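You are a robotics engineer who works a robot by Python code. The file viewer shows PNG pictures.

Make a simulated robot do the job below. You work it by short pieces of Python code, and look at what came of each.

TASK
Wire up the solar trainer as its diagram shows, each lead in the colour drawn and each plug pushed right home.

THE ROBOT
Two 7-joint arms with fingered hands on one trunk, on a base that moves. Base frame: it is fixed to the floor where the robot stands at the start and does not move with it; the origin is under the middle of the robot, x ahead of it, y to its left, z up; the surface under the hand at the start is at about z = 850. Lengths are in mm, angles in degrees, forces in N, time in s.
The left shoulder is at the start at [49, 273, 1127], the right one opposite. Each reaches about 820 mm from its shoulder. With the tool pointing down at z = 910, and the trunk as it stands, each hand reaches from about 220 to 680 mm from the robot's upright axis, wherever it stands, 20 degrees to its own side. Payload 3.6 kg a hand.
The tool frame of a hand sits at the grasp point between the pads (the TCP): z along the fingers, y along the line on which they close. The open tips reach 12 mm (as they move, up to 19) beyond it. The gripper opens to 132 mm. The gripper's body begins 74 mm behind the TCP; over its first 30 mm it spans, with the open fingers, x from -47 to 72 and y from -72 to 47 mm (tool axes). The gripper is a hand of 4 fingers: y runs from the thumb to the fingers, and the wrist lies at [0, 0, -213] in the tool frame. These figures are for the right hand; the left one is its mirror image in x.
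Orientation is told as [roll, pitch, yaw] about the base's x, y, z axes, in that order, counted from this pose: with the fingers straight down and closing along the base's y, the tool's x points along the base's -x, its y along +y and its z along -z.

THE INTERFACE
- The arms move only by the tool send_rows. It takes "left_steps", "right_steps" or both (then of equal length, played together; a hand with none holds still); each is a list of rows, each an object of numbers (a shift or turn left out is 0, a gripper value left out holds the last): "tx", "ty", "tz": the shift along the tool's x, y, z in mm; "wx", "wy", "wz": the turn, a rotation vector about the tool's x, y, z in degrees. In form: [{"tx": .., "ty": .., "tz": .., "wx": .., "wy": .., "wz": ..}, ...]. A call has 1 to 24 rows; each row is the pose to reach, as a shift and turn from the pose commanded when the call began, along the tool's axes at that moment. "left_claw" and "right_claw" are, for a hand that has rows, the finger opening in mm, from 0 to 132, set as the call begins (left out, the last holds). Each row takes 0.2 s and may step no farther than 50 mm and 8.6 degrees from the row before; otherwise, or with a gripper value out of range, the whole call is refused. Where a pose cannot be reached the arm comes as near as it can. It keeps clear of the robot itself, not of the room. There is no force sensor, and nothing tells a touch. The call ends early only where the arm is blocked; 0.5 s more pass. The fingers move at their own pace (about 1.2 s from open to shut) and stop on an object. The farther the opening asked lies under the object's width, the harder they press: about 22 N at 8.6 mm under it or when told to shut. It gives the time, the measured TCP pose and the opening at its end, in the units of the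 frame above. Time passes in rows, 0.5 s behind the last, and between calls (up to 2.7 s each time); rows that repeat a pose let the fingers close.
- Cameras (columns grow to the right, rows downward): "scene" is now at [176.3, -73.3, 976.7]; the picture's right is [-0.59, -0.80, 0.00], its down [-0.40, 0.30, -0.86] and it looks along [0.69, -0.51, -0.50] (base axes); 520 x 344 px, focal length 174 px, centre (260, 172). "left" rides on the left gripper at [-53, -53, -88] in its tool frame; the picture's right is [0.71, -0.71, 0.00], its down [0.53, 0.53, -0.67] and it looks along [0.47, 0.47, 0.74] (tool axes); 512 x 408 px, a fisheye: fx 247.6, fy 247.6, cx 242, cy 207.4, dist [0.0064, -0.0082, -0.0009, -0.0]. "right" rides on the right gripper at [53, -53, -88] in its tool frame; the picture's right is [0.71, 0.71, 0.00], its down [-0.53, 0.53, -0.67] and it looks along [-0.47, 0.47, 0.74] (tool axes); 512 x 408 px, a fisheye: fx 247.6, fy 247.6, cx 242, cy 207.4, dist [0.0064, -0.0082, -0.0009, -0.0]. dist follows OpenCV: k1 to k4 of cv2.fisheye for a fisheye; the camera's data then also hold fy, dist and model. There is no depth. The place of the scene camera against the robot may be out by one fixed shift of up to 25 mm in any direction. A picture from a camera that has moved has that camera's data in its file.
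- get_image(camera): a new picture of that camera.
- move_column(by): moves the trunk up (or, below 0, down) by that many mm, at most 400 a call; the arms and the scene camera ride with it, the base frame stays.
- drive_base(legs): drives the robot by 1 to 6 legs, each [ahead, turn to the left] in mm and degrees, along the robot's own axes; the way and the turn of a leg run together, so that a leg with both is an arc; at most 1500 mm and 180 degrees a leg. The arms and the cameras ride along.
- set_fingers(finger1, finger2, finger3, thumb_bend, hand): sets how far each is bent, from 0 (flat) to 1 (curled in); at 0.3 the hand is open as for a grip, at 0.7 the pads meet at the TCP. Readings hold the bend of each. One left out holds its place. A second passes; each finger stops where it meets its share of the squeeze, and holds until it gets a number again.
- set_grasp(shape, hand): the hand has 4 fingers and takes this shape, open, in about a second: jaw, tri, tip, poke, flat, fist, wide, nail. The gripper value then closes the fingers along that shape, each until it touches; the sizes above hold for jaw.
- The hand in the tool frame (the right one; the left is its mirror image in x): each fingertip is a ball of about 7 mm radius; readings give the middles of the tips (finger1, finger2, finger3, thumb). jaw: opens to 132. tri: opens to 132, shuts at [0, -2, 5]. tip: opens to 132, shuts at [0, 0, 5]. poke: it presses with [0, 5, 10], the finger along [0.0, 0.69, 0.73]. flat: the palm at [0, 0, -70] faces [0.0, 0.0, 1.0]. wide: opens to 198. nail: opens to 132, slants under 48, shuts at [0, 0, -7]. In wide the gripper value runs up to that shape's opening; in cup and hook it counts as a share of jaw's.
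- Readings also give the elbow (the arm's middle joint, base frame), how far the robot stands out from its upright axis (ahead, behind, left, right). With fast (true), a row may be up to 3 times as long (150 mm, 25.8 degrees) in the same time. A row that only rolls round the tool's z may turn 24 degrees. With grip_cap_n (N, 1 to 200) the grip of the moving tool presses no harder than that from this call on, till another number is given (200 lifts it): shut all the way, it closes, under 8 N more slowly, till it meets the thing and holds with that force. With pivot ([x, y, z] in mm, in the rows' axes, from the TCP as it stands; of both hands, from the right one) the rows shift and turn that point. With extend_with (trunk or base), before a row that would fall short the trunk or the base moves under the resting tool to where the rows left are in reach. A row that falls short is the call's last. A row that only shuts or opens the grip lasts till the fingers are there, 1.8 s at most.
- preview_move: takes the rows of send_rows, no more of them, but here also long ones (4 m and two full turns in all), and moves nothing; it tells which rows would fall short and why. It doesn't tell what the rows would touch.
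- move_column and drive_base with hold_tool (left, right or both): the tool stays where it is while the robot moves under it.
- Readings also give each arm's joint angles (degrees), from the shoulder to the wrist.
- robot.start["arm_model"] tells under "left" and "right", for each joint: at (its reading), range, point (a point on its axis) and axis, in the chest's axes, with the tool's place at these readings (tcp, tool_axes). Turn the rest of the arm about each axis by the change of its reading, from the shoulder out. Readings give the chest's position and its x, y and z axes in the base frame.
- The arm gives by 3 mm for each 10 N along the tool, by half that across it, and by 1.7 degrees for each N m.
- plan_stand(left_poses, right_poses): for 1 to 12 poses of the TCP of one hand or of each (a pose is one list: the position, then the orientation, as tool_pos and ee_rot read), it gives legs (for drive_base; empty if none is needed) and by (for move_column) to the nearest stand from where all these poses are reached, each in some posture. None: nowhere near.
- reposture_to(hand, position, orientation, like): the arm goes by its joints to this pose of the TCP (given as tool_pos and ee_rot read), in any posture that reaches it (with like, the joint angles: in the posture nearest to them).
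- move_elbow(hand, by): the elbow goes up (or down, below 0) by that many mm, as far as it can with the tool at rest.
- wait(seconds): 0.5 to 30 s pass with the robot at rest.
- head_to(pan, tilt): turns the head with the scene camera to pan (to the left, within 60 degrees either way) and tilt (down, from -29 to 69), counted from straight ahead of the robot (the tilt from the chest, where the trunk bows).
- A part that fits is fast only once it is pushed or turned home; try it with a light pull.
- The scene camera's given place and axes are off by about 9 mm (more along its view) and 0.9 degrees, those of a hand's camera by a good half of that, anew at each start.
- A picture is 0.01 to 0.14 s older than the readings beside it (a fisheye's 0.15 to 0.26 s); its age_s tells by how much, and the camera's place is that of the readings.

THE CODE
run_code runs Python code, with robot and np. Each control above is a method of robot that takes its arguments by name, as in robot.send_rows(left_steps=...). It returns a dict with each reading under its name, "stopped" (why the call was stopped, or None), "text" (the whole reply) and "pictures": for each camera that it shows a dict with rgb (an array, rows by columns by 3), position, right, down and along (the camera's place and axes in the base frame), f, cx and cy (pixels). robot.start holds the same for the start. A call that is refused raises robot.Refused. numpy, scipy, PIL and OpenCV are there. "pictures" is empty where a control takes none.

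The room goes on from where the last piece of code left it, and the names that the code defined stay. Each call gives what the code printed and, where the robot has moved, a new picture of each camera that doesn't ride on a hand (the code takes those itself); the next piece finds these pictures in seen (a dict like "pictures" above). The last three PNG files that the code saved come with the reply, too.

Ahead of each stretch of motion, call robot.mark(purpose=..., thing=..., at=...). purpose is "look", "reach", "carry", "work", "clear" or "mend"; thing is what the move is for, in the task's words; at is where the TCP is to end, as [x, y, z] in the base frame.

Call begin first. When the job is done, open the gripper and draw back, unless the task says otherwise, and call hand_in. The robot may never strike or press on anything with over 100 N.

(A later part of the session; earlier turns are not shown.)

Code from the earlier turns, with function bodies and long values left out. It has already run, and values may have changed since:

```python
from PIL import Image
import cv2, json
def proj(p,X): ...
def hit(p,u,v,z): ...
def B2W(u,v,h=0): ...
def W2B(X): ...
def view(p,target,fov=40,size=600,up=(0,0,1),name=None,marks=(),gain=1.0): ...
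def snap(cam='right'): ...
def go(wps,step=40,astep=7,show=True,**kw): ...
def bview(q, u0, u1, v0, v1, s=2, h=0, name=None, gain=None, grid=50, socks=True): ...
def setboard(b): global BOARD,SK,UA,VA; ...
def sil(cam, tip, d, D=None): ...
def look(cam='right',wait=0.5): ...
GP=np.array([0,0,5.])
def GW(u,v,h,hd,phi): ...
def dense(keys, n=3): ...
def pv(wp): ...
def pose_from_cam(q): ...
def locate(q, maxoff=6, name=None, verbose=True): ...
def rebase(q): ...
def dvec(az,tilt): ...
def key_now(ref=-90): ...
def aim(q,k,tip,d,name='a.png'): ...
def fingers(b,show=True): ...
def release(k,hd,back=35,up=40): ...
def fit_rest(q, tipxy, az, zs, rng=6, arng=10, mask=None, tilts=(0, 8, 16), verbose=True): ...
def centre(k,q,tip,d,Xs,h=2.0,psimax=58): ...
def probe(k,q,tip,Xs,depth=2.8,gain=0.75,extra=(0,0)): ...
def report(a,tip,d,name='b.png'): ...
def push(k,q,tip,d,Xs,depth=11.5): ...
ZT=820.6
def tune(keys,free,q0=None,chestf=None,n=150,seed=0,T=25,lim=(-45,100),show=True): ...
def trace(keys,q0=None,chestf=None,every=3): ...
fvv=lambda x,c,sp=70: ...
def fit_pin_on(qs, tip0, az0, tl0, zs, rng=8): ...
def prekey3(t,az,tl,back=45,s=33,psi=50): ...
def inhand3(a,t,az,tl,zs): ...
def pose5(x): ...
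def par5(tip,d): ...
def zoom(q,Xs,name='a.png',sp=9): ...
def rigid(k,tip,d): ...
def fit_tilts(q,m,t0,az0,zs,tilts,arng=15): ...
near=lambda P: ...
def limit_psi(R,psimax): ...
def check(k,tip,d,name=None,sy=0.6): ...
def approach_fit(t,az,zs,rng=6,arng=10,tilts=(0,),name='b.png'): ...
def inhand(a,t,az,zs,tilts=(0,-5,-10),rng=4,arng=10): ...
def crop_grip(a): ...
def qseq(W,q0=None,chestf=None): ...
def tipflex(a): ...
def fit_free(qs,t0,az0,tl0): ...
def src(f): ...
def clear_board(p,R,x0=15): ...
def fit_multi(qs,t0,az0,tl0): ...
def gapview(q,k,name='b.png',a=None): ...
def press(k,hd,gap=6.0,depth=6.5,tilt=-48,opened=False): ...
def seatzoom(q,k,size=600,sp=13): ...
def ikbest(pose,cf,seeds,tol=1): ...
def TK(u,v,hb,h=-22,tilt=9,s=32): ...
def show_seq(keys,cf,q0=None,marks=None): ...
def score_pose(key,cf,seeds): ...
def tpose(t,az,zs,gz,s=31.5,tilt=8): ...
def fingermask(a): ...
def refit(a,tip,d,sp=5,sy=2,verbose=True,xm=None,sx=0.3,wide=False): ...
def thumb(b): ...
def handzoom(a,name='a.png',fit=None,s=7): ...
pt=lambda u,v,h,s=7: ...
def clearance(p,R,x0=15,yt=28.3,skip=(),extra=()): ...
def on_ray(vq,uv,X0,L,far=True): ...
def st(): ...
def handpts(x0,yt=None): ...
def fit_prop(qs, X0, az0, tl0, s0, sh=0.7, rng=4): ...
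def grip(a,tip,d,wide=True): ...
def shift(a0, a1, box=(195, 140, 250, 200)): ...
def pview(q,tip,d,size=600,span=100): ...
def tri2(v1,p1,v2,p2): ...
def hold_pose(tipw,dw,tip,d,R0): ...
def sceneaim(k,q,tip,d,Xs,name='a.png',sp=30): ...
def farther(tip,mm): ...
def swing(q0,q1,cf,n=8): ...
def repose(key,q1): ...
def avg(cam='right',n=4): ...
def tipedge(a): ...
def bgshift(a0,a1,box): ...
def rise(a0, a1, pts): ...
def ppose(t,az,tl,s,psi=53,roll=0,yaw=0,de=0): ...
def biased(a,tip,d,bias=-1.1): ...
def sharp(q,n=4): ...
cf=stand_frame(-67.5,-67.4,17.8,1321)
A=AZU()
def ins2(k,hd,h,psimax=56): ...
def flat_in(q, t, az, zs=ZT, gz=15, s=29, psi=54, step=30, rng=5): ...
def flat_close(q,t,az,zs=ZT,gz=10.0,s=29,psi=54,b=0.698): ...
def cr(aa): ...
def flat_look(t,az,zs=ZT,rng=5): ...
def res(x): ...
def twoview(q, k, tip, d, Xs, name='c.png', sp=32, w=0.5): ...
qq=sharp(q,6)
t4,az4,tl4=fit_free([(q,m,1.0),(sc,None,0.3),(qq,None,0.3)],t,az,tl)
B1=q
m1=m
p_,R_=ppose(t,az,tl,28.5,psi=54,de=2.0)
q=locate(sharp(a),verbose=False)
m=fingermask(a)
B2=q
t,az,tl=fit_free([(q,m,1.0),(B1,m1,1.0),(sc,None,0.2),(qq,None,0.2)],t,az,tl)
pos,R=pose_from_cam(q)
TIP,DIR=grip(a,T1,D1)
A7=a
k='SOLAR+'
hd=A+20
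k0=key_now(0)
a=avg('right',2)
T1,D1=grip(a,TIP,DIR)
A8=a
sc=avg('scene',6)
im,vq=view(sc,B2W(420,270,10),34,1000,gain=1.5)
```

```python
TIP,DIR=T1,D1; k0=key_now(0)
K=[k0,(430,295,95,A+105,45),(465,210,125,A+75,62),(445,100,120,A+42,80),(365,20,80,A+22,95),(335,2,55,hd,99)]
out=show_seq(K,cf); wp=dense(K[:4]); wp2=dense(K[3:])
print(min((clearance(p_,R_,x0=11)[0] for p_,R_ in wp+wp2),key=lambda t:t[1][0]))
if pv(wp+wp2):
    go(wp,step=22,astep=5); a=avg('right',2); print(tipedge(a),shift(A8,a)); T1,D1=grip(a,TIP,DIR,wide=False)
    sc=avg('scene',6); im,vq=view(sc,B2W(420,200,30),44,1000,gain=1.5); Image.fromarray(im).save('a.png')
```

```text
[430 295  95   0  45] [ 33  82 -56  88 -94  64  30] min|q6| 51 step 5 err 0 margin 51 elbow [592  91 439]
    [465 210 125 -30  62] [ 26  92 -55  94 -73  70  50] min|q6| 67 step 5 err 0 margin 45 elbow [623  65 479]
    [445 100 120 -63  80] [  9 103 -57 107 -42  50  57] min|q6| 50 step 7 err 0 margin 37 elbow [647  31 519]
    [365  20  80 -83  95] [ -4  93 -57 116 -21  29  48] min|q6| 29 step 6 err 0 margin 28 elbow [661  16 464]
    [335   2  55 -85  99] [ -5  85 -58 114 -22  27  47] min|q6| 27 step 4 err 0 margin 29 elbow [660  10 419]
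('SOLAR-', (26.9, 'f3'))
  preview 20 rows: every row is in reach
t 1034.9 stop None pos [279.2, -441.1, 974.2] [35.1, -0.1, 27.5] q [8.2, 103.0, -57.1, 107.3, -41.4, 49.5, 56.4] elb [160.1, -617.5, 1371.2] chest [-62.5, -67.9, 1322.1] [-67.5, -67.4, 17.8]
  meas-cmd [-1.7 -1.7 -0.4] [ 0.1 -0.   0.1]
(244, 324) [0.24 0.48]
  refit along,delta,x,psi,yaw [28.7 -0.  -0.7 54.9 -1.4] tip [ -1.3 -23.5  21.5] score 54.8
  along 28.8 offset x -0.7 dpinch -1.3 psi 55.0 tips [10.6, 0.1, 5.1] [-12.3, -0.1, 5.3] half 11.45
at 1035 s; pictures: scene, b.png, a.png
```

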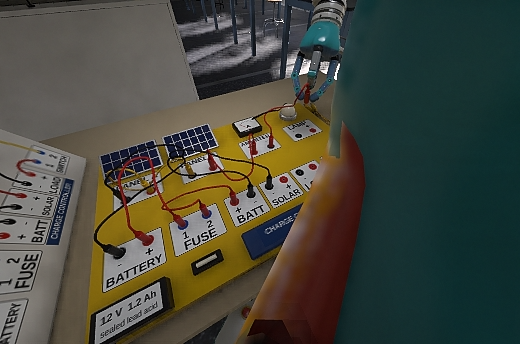

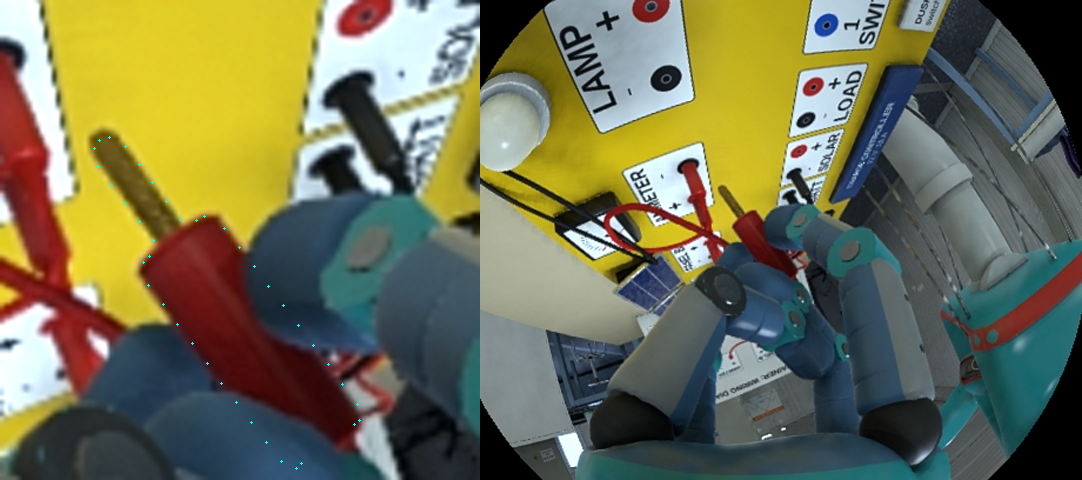

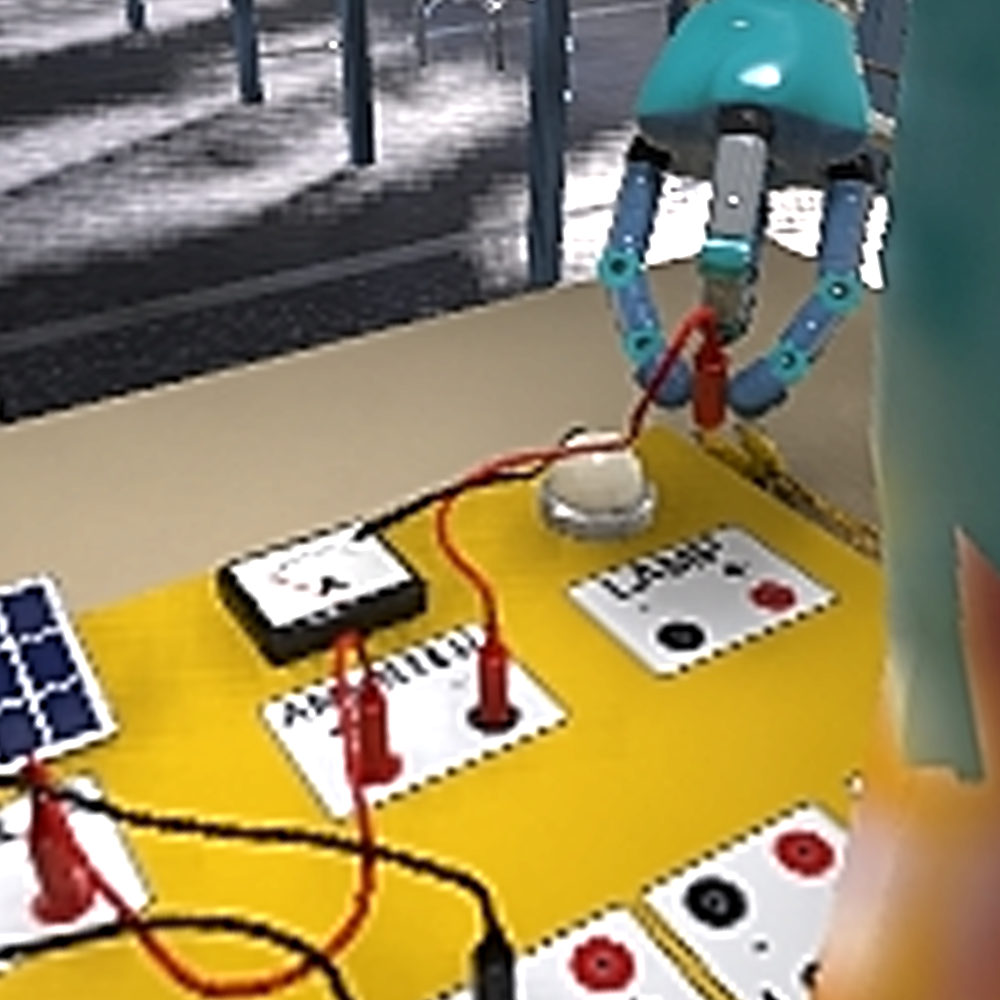

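```python
q=locate(avg('right',6)); im,vq=view(q,B2W(390,200,40),75,1000,gain=1.5); Image.fromarray(im).save('a.png')
im2,vs=view(sc,B2W(420,220,30),20,1000,gain=1.5); Image.fromarray(im2).save('b.png'); print(W2B(q['position']).round())
ll=avg('left',5); im3,vl=view(ll,B2W(420,200,30),30,800,gain=1.3); Image.fromarray(im3).save('c.png')
```

```text
located by 5 sockets: shift [ 0.2 -1.3 -0.9] rot [ 0.    0.02 -0.01] rms 0.06
[555. 122. 160.]
at 1035 s; pictures: a.png, b.png, c.png
```

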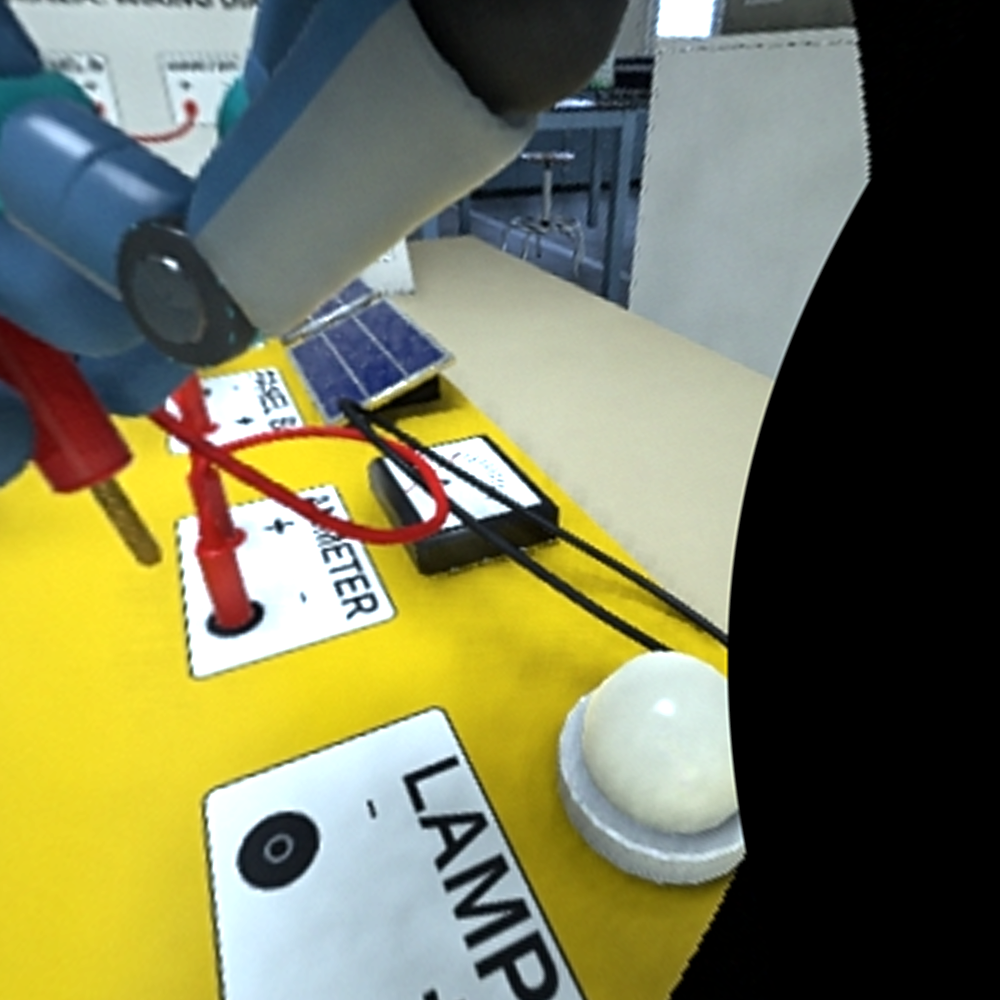

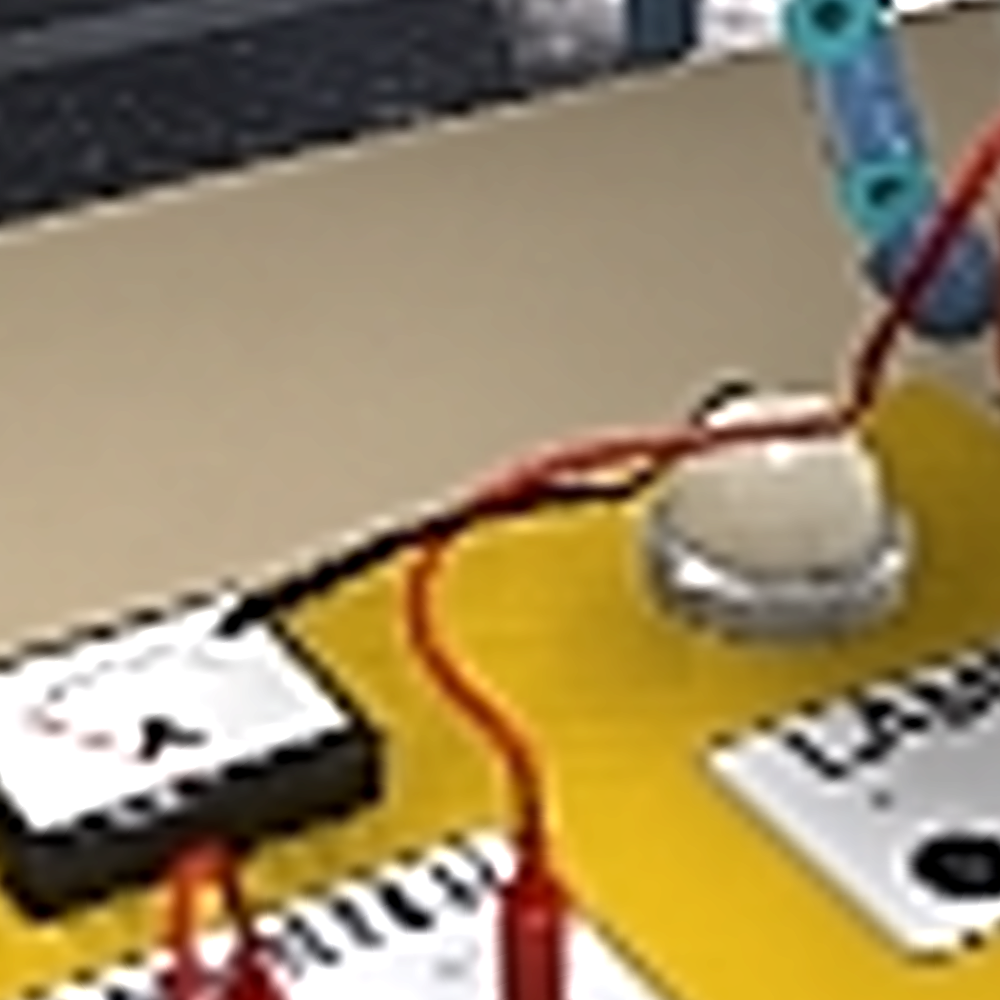

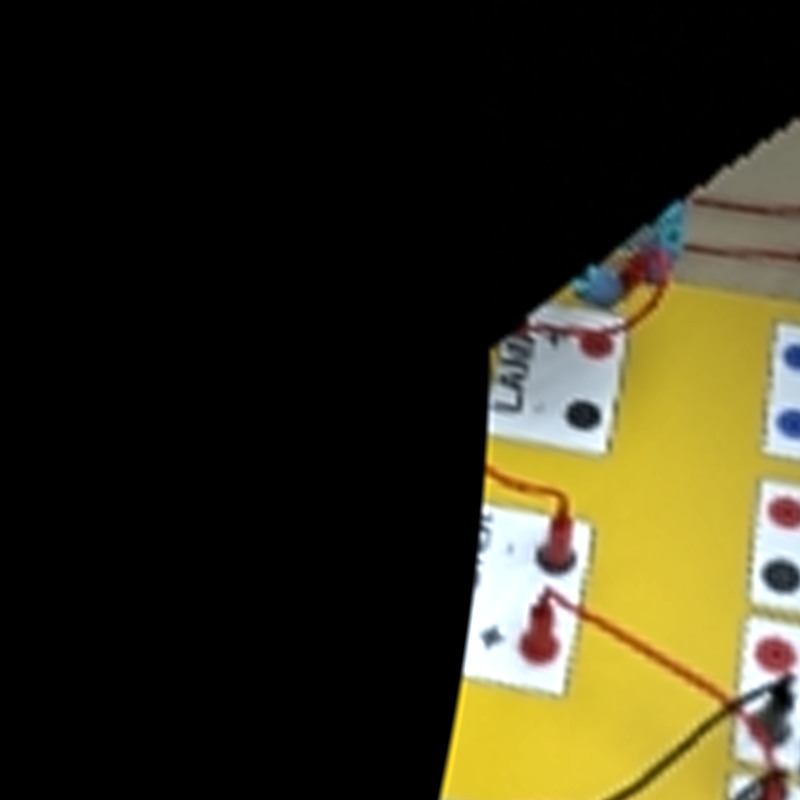

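```python
TIP,DIR=(TIP+T1)/2,(DIR+D1)/np.linalg.norm(DIR+D1); A8=a
wp=dense(K[3:])+[ins2(k,hd,14)]
go(wp,step=22,astep=5); a=look(); print(tipedge(a),shift(A8,a)); q=locate(sharp(a)); T1,D1=grip(a,TIP,DIR,wide=False); Xs=aim(q,k,T1,D1,'a.png'); T2,D2=twoview(q,k,T1,D1,Xs)
```

```text
t 1037.4 stop None pos [210.5, -308.3, 896.4] [55.2, 0.4, 5.4] q [-2.5, 83.4, -61.8, 111.6, -18.1, 27.5, 42.0] elb [143.2, -622.2, 1257.5] chest [-63.4, -66.6, 1319.9] [-67.5, -67.4, 17.8]
  meas-cmd [-0.3 -1.4  0.4] [ 0.1 -0.  -0. ]
(243, 322) [-0.33  9.91]
located by 3 sockets: shift [ 0.1 -0.7 -0.9] rot [-0.    0.01  0.  ] rms 0.07
  refit along,delta,x,psi,yaw [28.5 -1.7  0.  56.9  1.6] tip [  0.8 -24.8  19.1] score 54.4
  along 28.5 offset x 0.0 dpinch -1.7 psi 57.0 tips [10.6, 0.1, 5.1] [-11.0, -1.2, 4.9] half 10.8
pin - hole [-2.51 -3.54 14.17] lean [-1.9 -2. ]
  scene shifted [-2.6  0.1  0. ]
  two views [28.7  0.2 -1.1 53.5  0.2] pin-hole [-1.   0.3 13.9] lean [-0.8  1.5]
at 1038 s; pictures: scene, b.png, a.png, c.png
```

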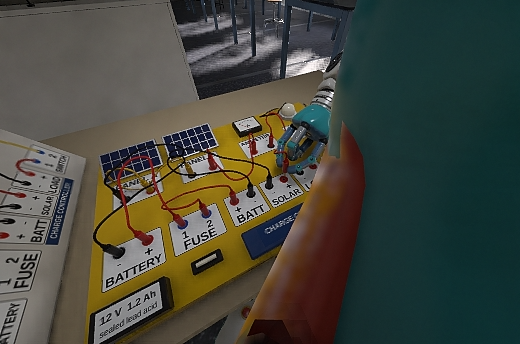

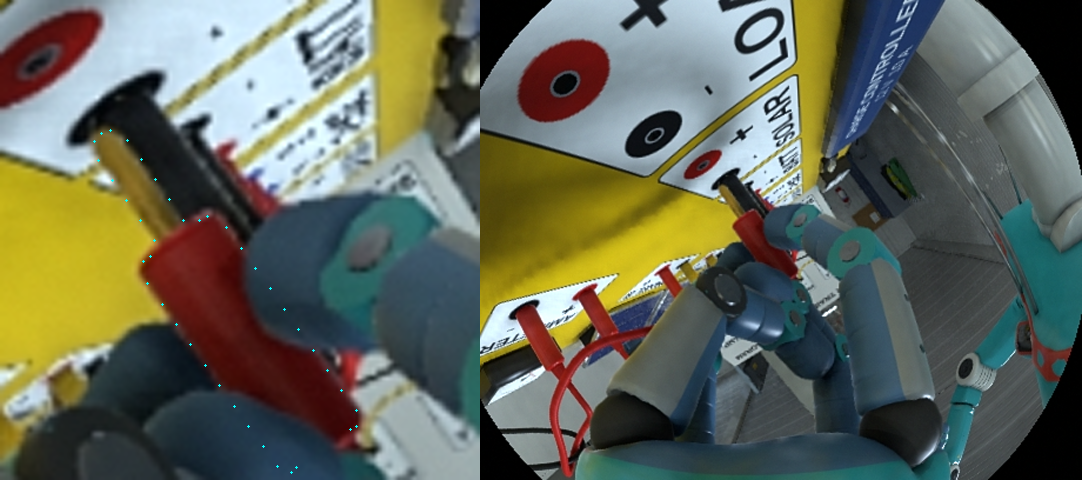

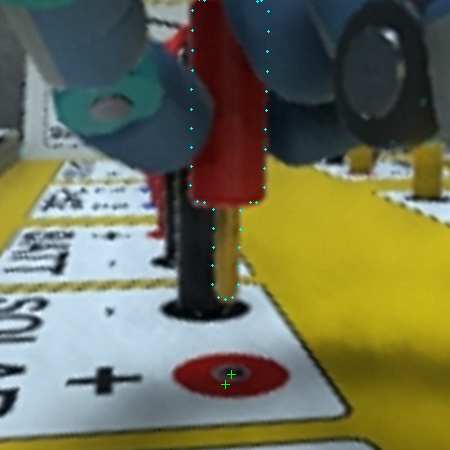

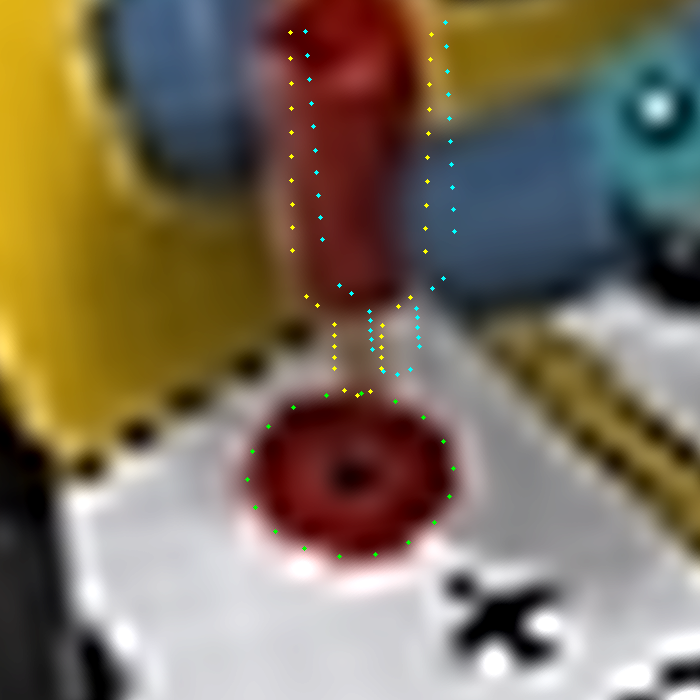

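```python
TIP,DIR=T2,D2
centre(k,q,TIP,DIR,Xs,2.7,psimax=56)
a=look(); q=locate(sharp(a)); Xs=aim(q,k,TIP,DIR,'b.png'); T2,D2=twoview(q,k,TIP,DIR,Xs,'a.png')
```

```text
located by 3 sockets: shift [-0.5 -1.3 -1. ] rot [0.03 0.03 0.  ] rms 0.05
pin - hole [-0.58 -0.22  2.39] lean [0.1 0.1]
  scene shifted [-2.5 -0.   0. ]
  two views [29.3  1.1 -1.6 58.   2. ] pin-hole [-0.9 -1.7  1.8] lean [-1.3 -4.6]
at 1040 s; pictures: scene, b.png, a.png
```

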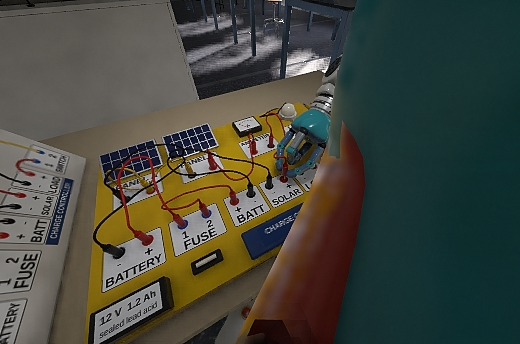

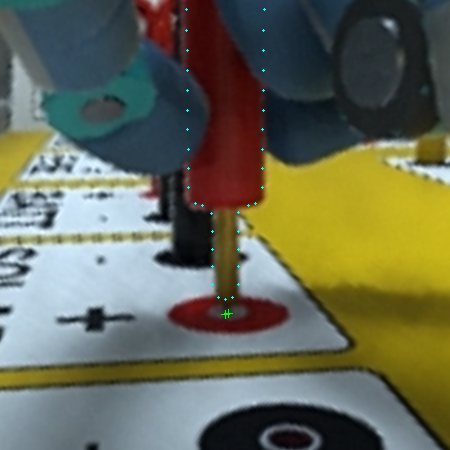

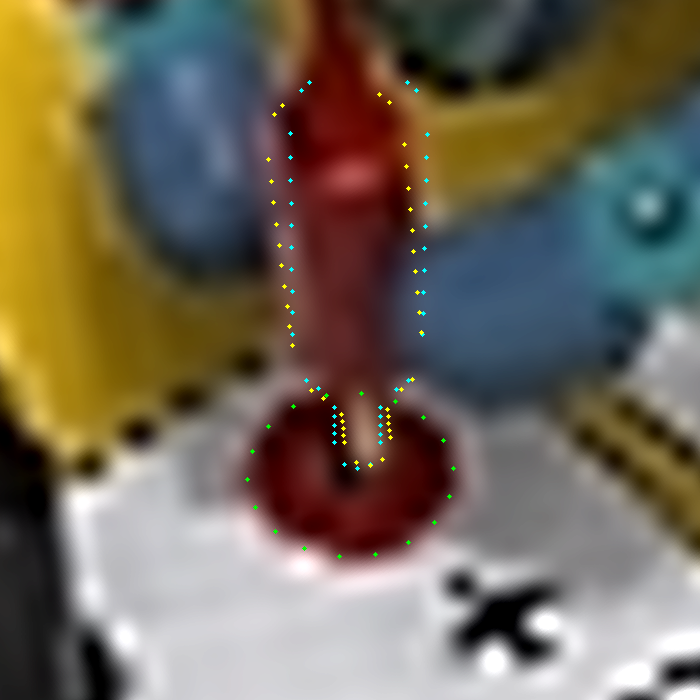

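```python
TIP=(TIP+T2)/2; DIR=(DIR+D2)/np.linalg.norm(DIR+D2); d=DIR; a,q2=probe(k,q,TIP,Xs,depth=3,gain=0.9)
```

```text
located by 3 sockets: shift [-0.8  1.1 -0. ] rot [-0.02  0.03  0.01] rms 0.06
  pin - hole if rigid [-0.2  0.3 -3. ] tips [10.6, 0.1, 5.1] [-11.0, -1.2, 4.9]
at 1041 s; pictures: scene, b.png
```

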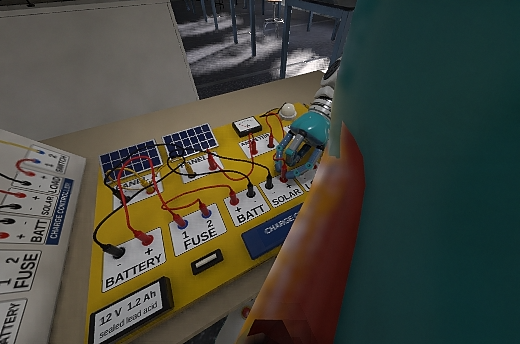

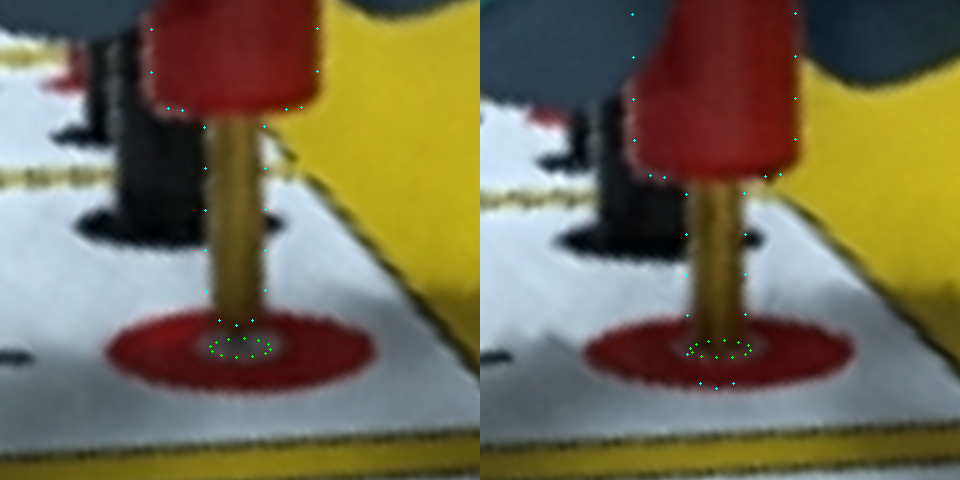

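```python
a,q3,dep=push(k,q2,TIP,DIR,Xs,8.0); gapview(q3,k,'a.png',a=a)
```

```text
straighten by [-0.1 -1.2  0. ]
located by 3 sockets: shift [ 0.3  0.5 -0.4] rot [-0.02  0.01  0.  ] rms 0.07
  depth if rigid 6.4 tips [10.6, 0.1, 5.1] [-11.0, -1.2, 4.9] camera [449. -17.  30.]
at 1042 s; pictures: scene, b.png, a.png
```

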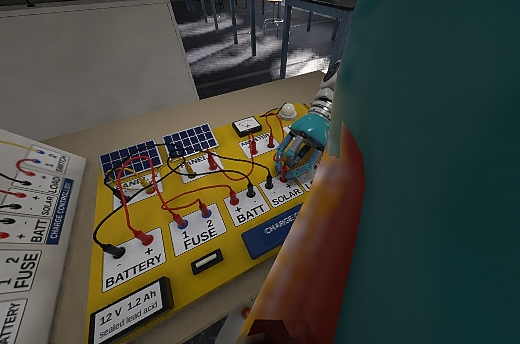

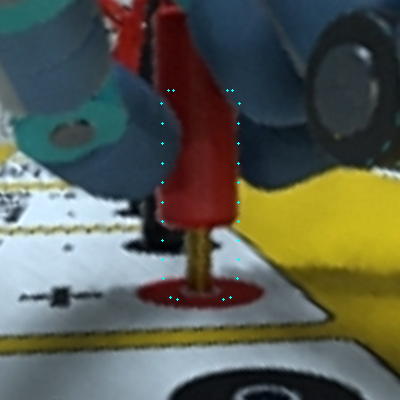

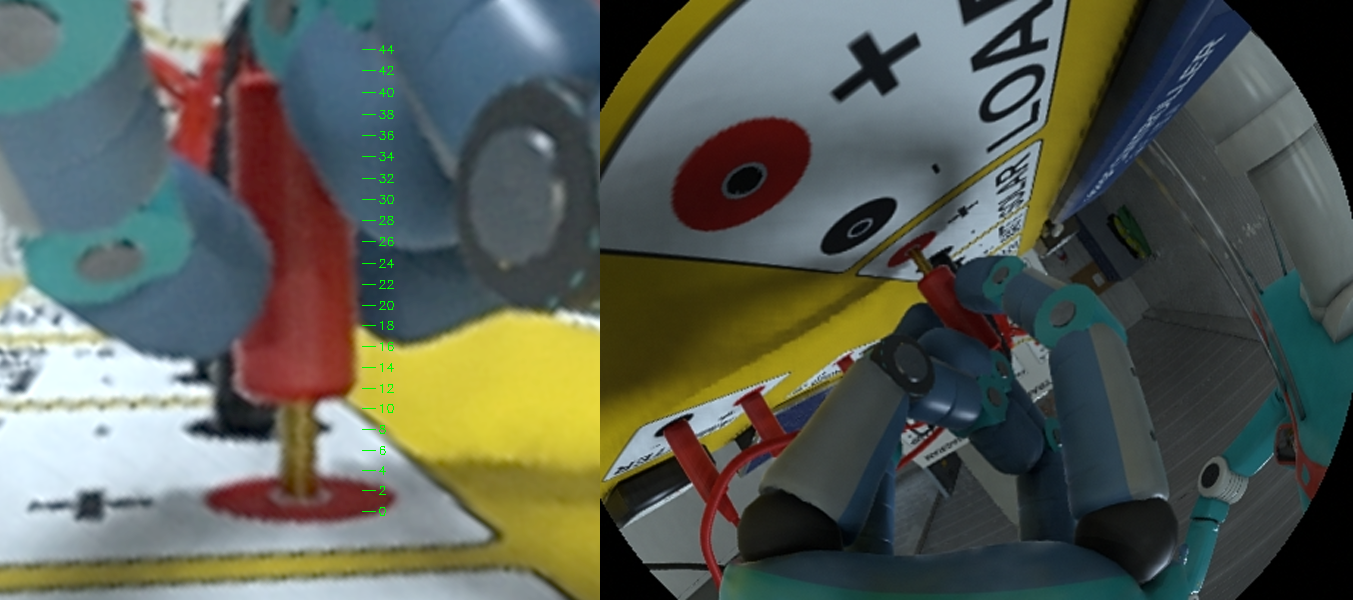

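```python
rebase(q3); q=press(k,hd,10.5)
```

```text
tips [7.3, 0.9, 3.9] [-8.4, 0.1, 5.2]
located by 3 sockets: shift [-0.1 -0.6 -0.7] rot [-0.02 -0.03  0.01] rms 0.04
  give [-0.4 -0.5  4.5] tips [7.3, 0.9, 3.9] [-7.6, 0.2, 4.7]
at 1048 s; pictures: scene, b.png
```

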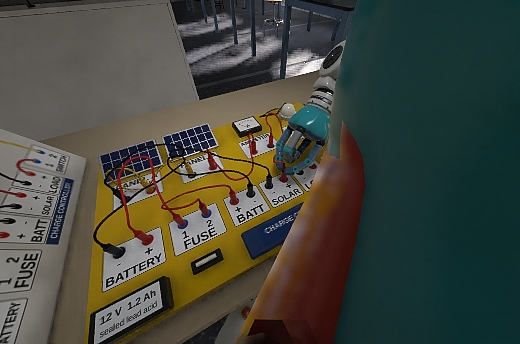

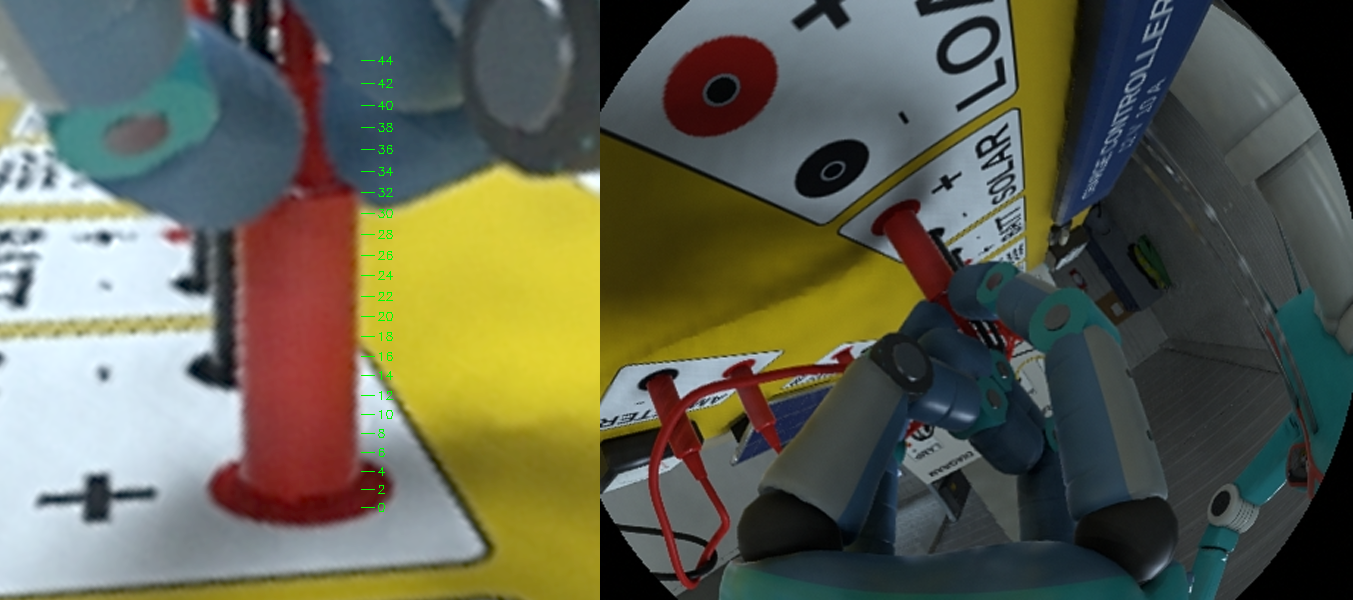

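```python
q=release(k,hd,back=35,up=50); gapview(q,k,'b.png',a=snap('right'))
sc=avg('scene',8); im,vq=view(sc,B2W(450,200,10),40,1100,gain=1.5); Image.fromarray(im).save('a.png')
qq=sharp(q,5); im,vh=view(qq,B2W(420,200,30),80,900,gain=1.5); Image.fromarray(im).save('c.png')
```

```text
located by 2 sockets: shift [-0.2  0.1 -0. ] rot [0.02 0.02 0.  ] rms 0.03
at 1052 s; pictures: scene, b.png, a.png, c.png
```

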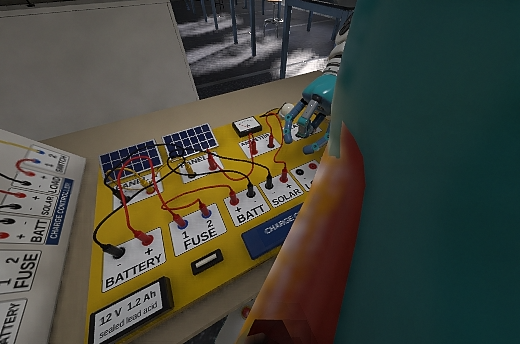

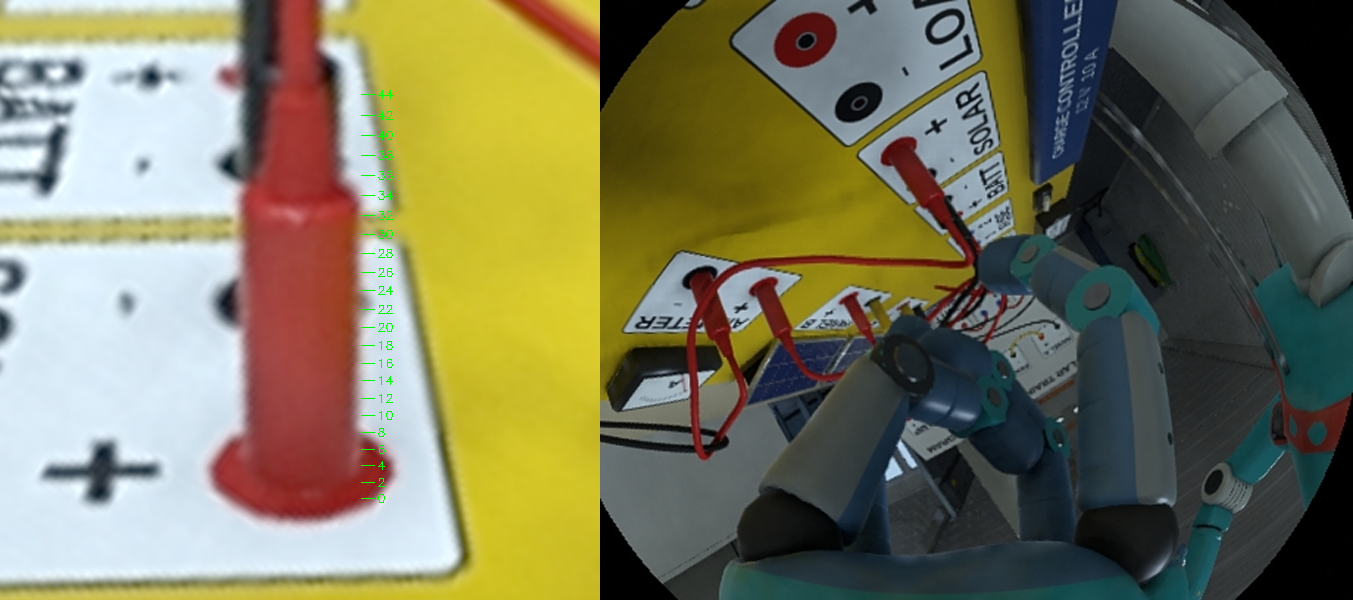

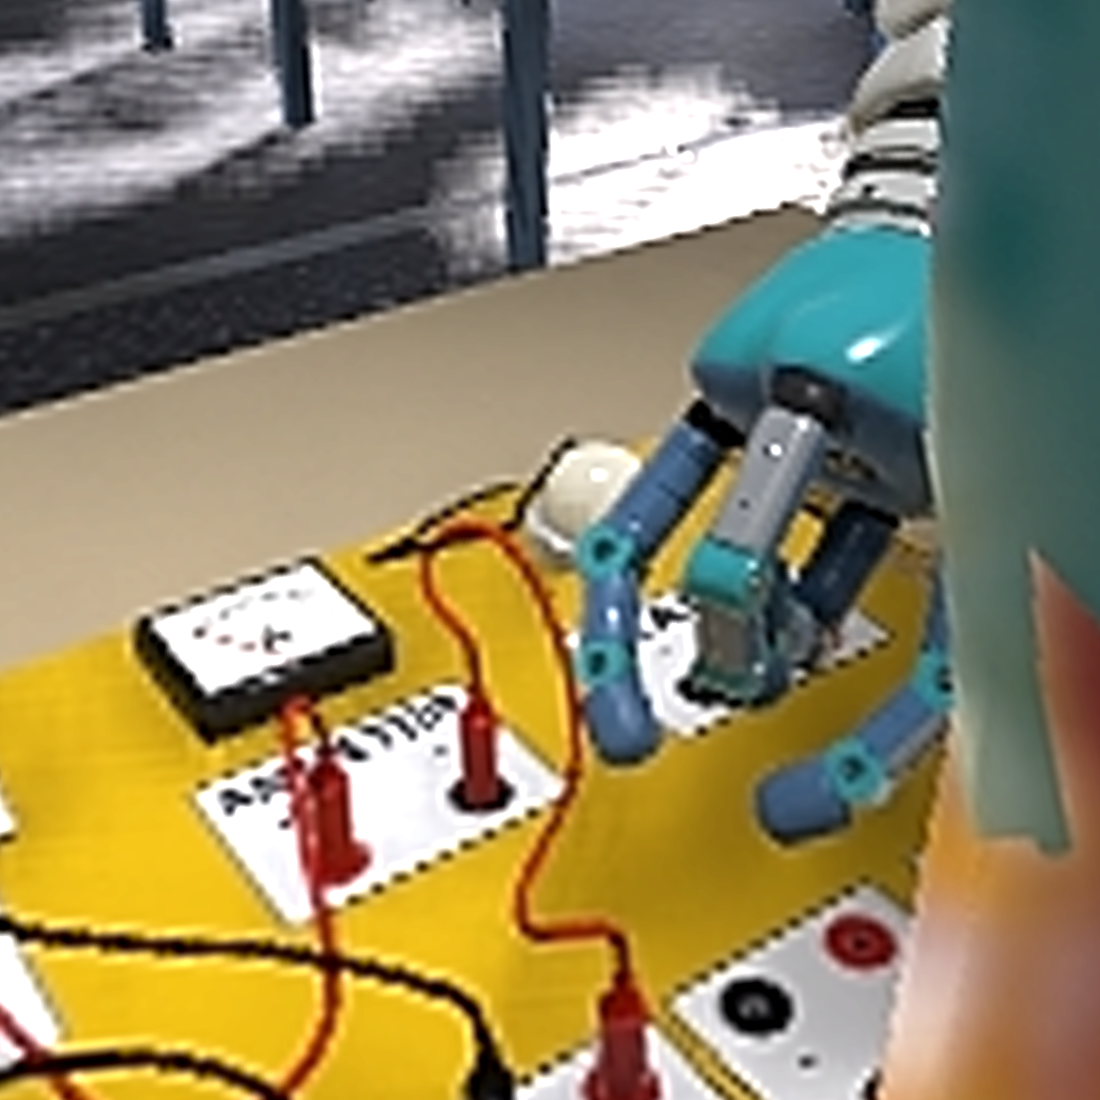

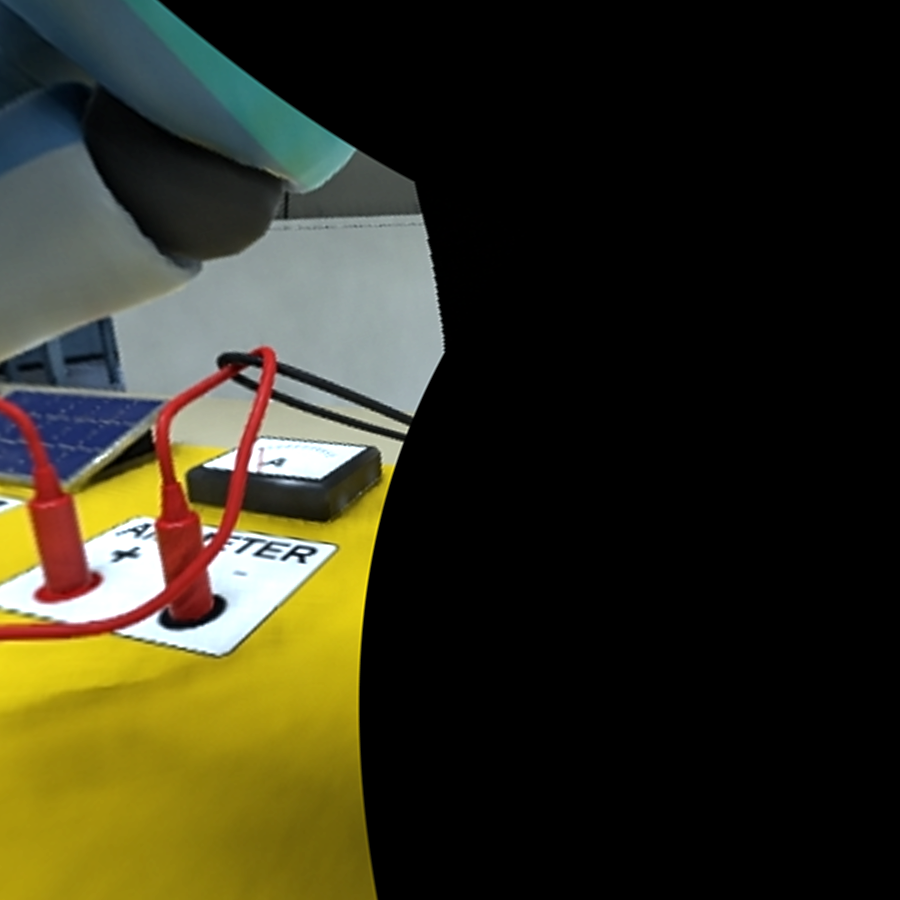

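```python
k0=key_now(-90); print(np.round(k0))
K=[k0,(415,80,130,A+28,70),(480,215,120,A+42,38),(512,280,70,A+50,22)]
out=show_seq(K,cf); wp=dense(K)
print(min((clearance(p_,R_,x0=20)[0] for p_,R_ in wp),key=lambda t:t[1][0]))
if pv(wp):
    robot.mark(purpose="reach",thing="black lead (L- to LOAD-), first plug",at=list(GW(520,290,-15,A+50,15)[0].round()))
    go(wp,astep=7.5); a=look(); q=locate(sharp(a)); A0=q
    bview(q,400,700,150,420,s=3.5,h=ZT-BOARD[2]+5.7,name='a.png'); Image.fromarray(cv2.resize(q['rgb'],None,fx=2,fy=2,interpolation=cv2.INTER_CUBIC)).save('b.png')
```

```text
[365.  11.  80. -85.  93.]
    [415  80 130 -77  70] [ 22 110 -71 126 -62  30  91] min|q6| 22 step 13 err 0 margin 18 elbow [643  23 556]
    [480 215 120 -63  38] [  29  100  -66  113 -103   53  110] min|q6| 36 step 10 err 0 margin 21 elbow [632  51 518]
    [512 280  70 -55  22] [  28   90  -69  102 -127   55  114] min|q6| 55 step 8 err 0 margin 34 elbow [618  71 464]
('lamp', (35.5, 'f2'))
  preview 13 rows: every row is in reach
t 1054.8 stop None pos [437.5, -544.7, 925.8] [-23.2, 0.3, 35.5] q [24.1, 89.0, -62.9, 102.7, -127.6, 57.0, 112.3] elb [200.2, -601.2, 1304.9] chest [-63.6, -66.8, 1319.7] [-67.5, -67.4, 17.8]
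  meas-cmd [1.7 0.8 0.7] [-0.3  0.1  0.1]
located by 5 sockets: shift [-0.6 -0.3  0.1] rot [ 0.02  0.01 -0.07] rms 0.04
at 1055 s; pictures: scene, a.png, b.png
```

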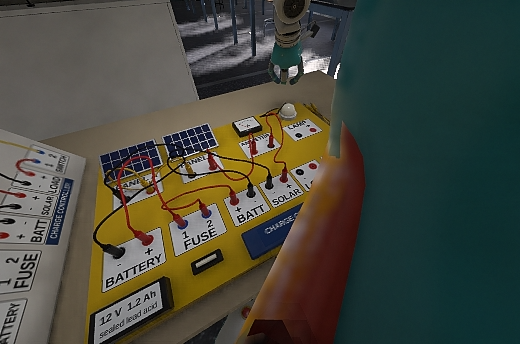

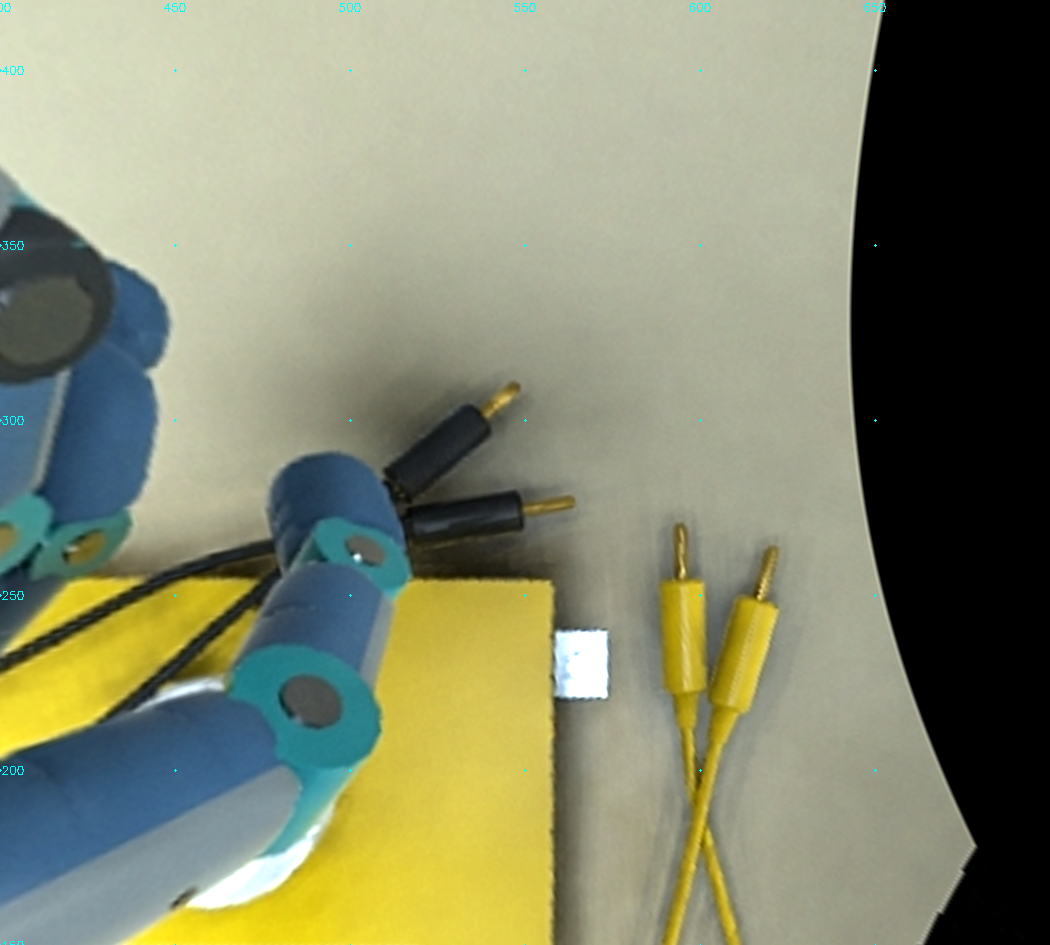

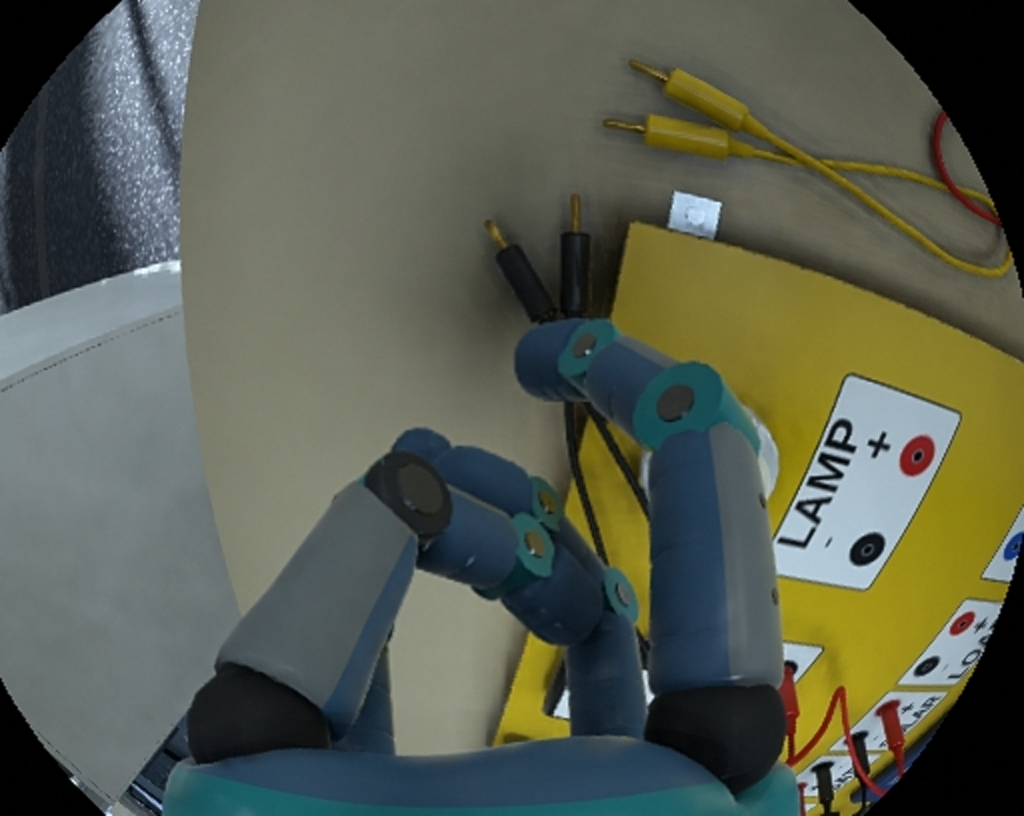

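```python
m=fingermask(a)
tP,azP,tlP=fit_pin_on([(q,m,1.0)],hit(q,244,110,ZT+2),A+38,22,ZT,rng=3)
tQ,azQ,tlQ=fit_pin_on([(q,m,1.0)],hit(q,288,98,ZT+2),A+8,12,ZT,rng=3)
f_,t3,az3,tl3=fit_rest(q,tQ,azQ,ZT,rng=3,arng=5,mask=m,tilts=(0,4,8,12)); print(W2B(t3).round(1),az3-A)
im,vq=view(q,B2W(530,282,-18),30,900,gain=2.0); im=(255*(im/255.)**0.7).astype(np.uint8)
for tt,dd in ((tP,dvec(azP,tlP)),(tQ,dvec(azQ,tlQ))):
    for u,v in proj(vq,sil(q['position'],tt,dd)[0]): cv2.circle(im,(int(round(u)),int(round(v))),2,(0,255,255),-1)
Image.fromarray(im).save('a.png')
sc=avg('scene',8); im,vs=view(sc,B2W(520,280,-10),14,800,gain=1.5)
for tt,dd in ((tP,dvec(azP,tlP)),(tQ,dvec(azQ,tlQ))):
    for u,v in proj(vs,sil(sc['position'],tt,dd)[0]): cv2.circle(im,(int(round(u)),int(round(v))),2,(0,255,255),-1)
Image.fromarray(im).save('b.png'); print(W2B(q['position']).round())
```

```text
tip [547.8 311.1 -28.3] heading 43.3 tilt 13.4 score 59.1
  tip [563.4 276.8 -28.3] heading 9.7 tilt 15.2 score 57.3
  fit by tilt [(0, 56.7), (4, 55.9), (8, 56.1), (12, 56.9)]
[563.7 276.9 -27.6] 9.480364385273518
[563. 258. 172.]
at 1055 s; pictures: a.png, b.png
```

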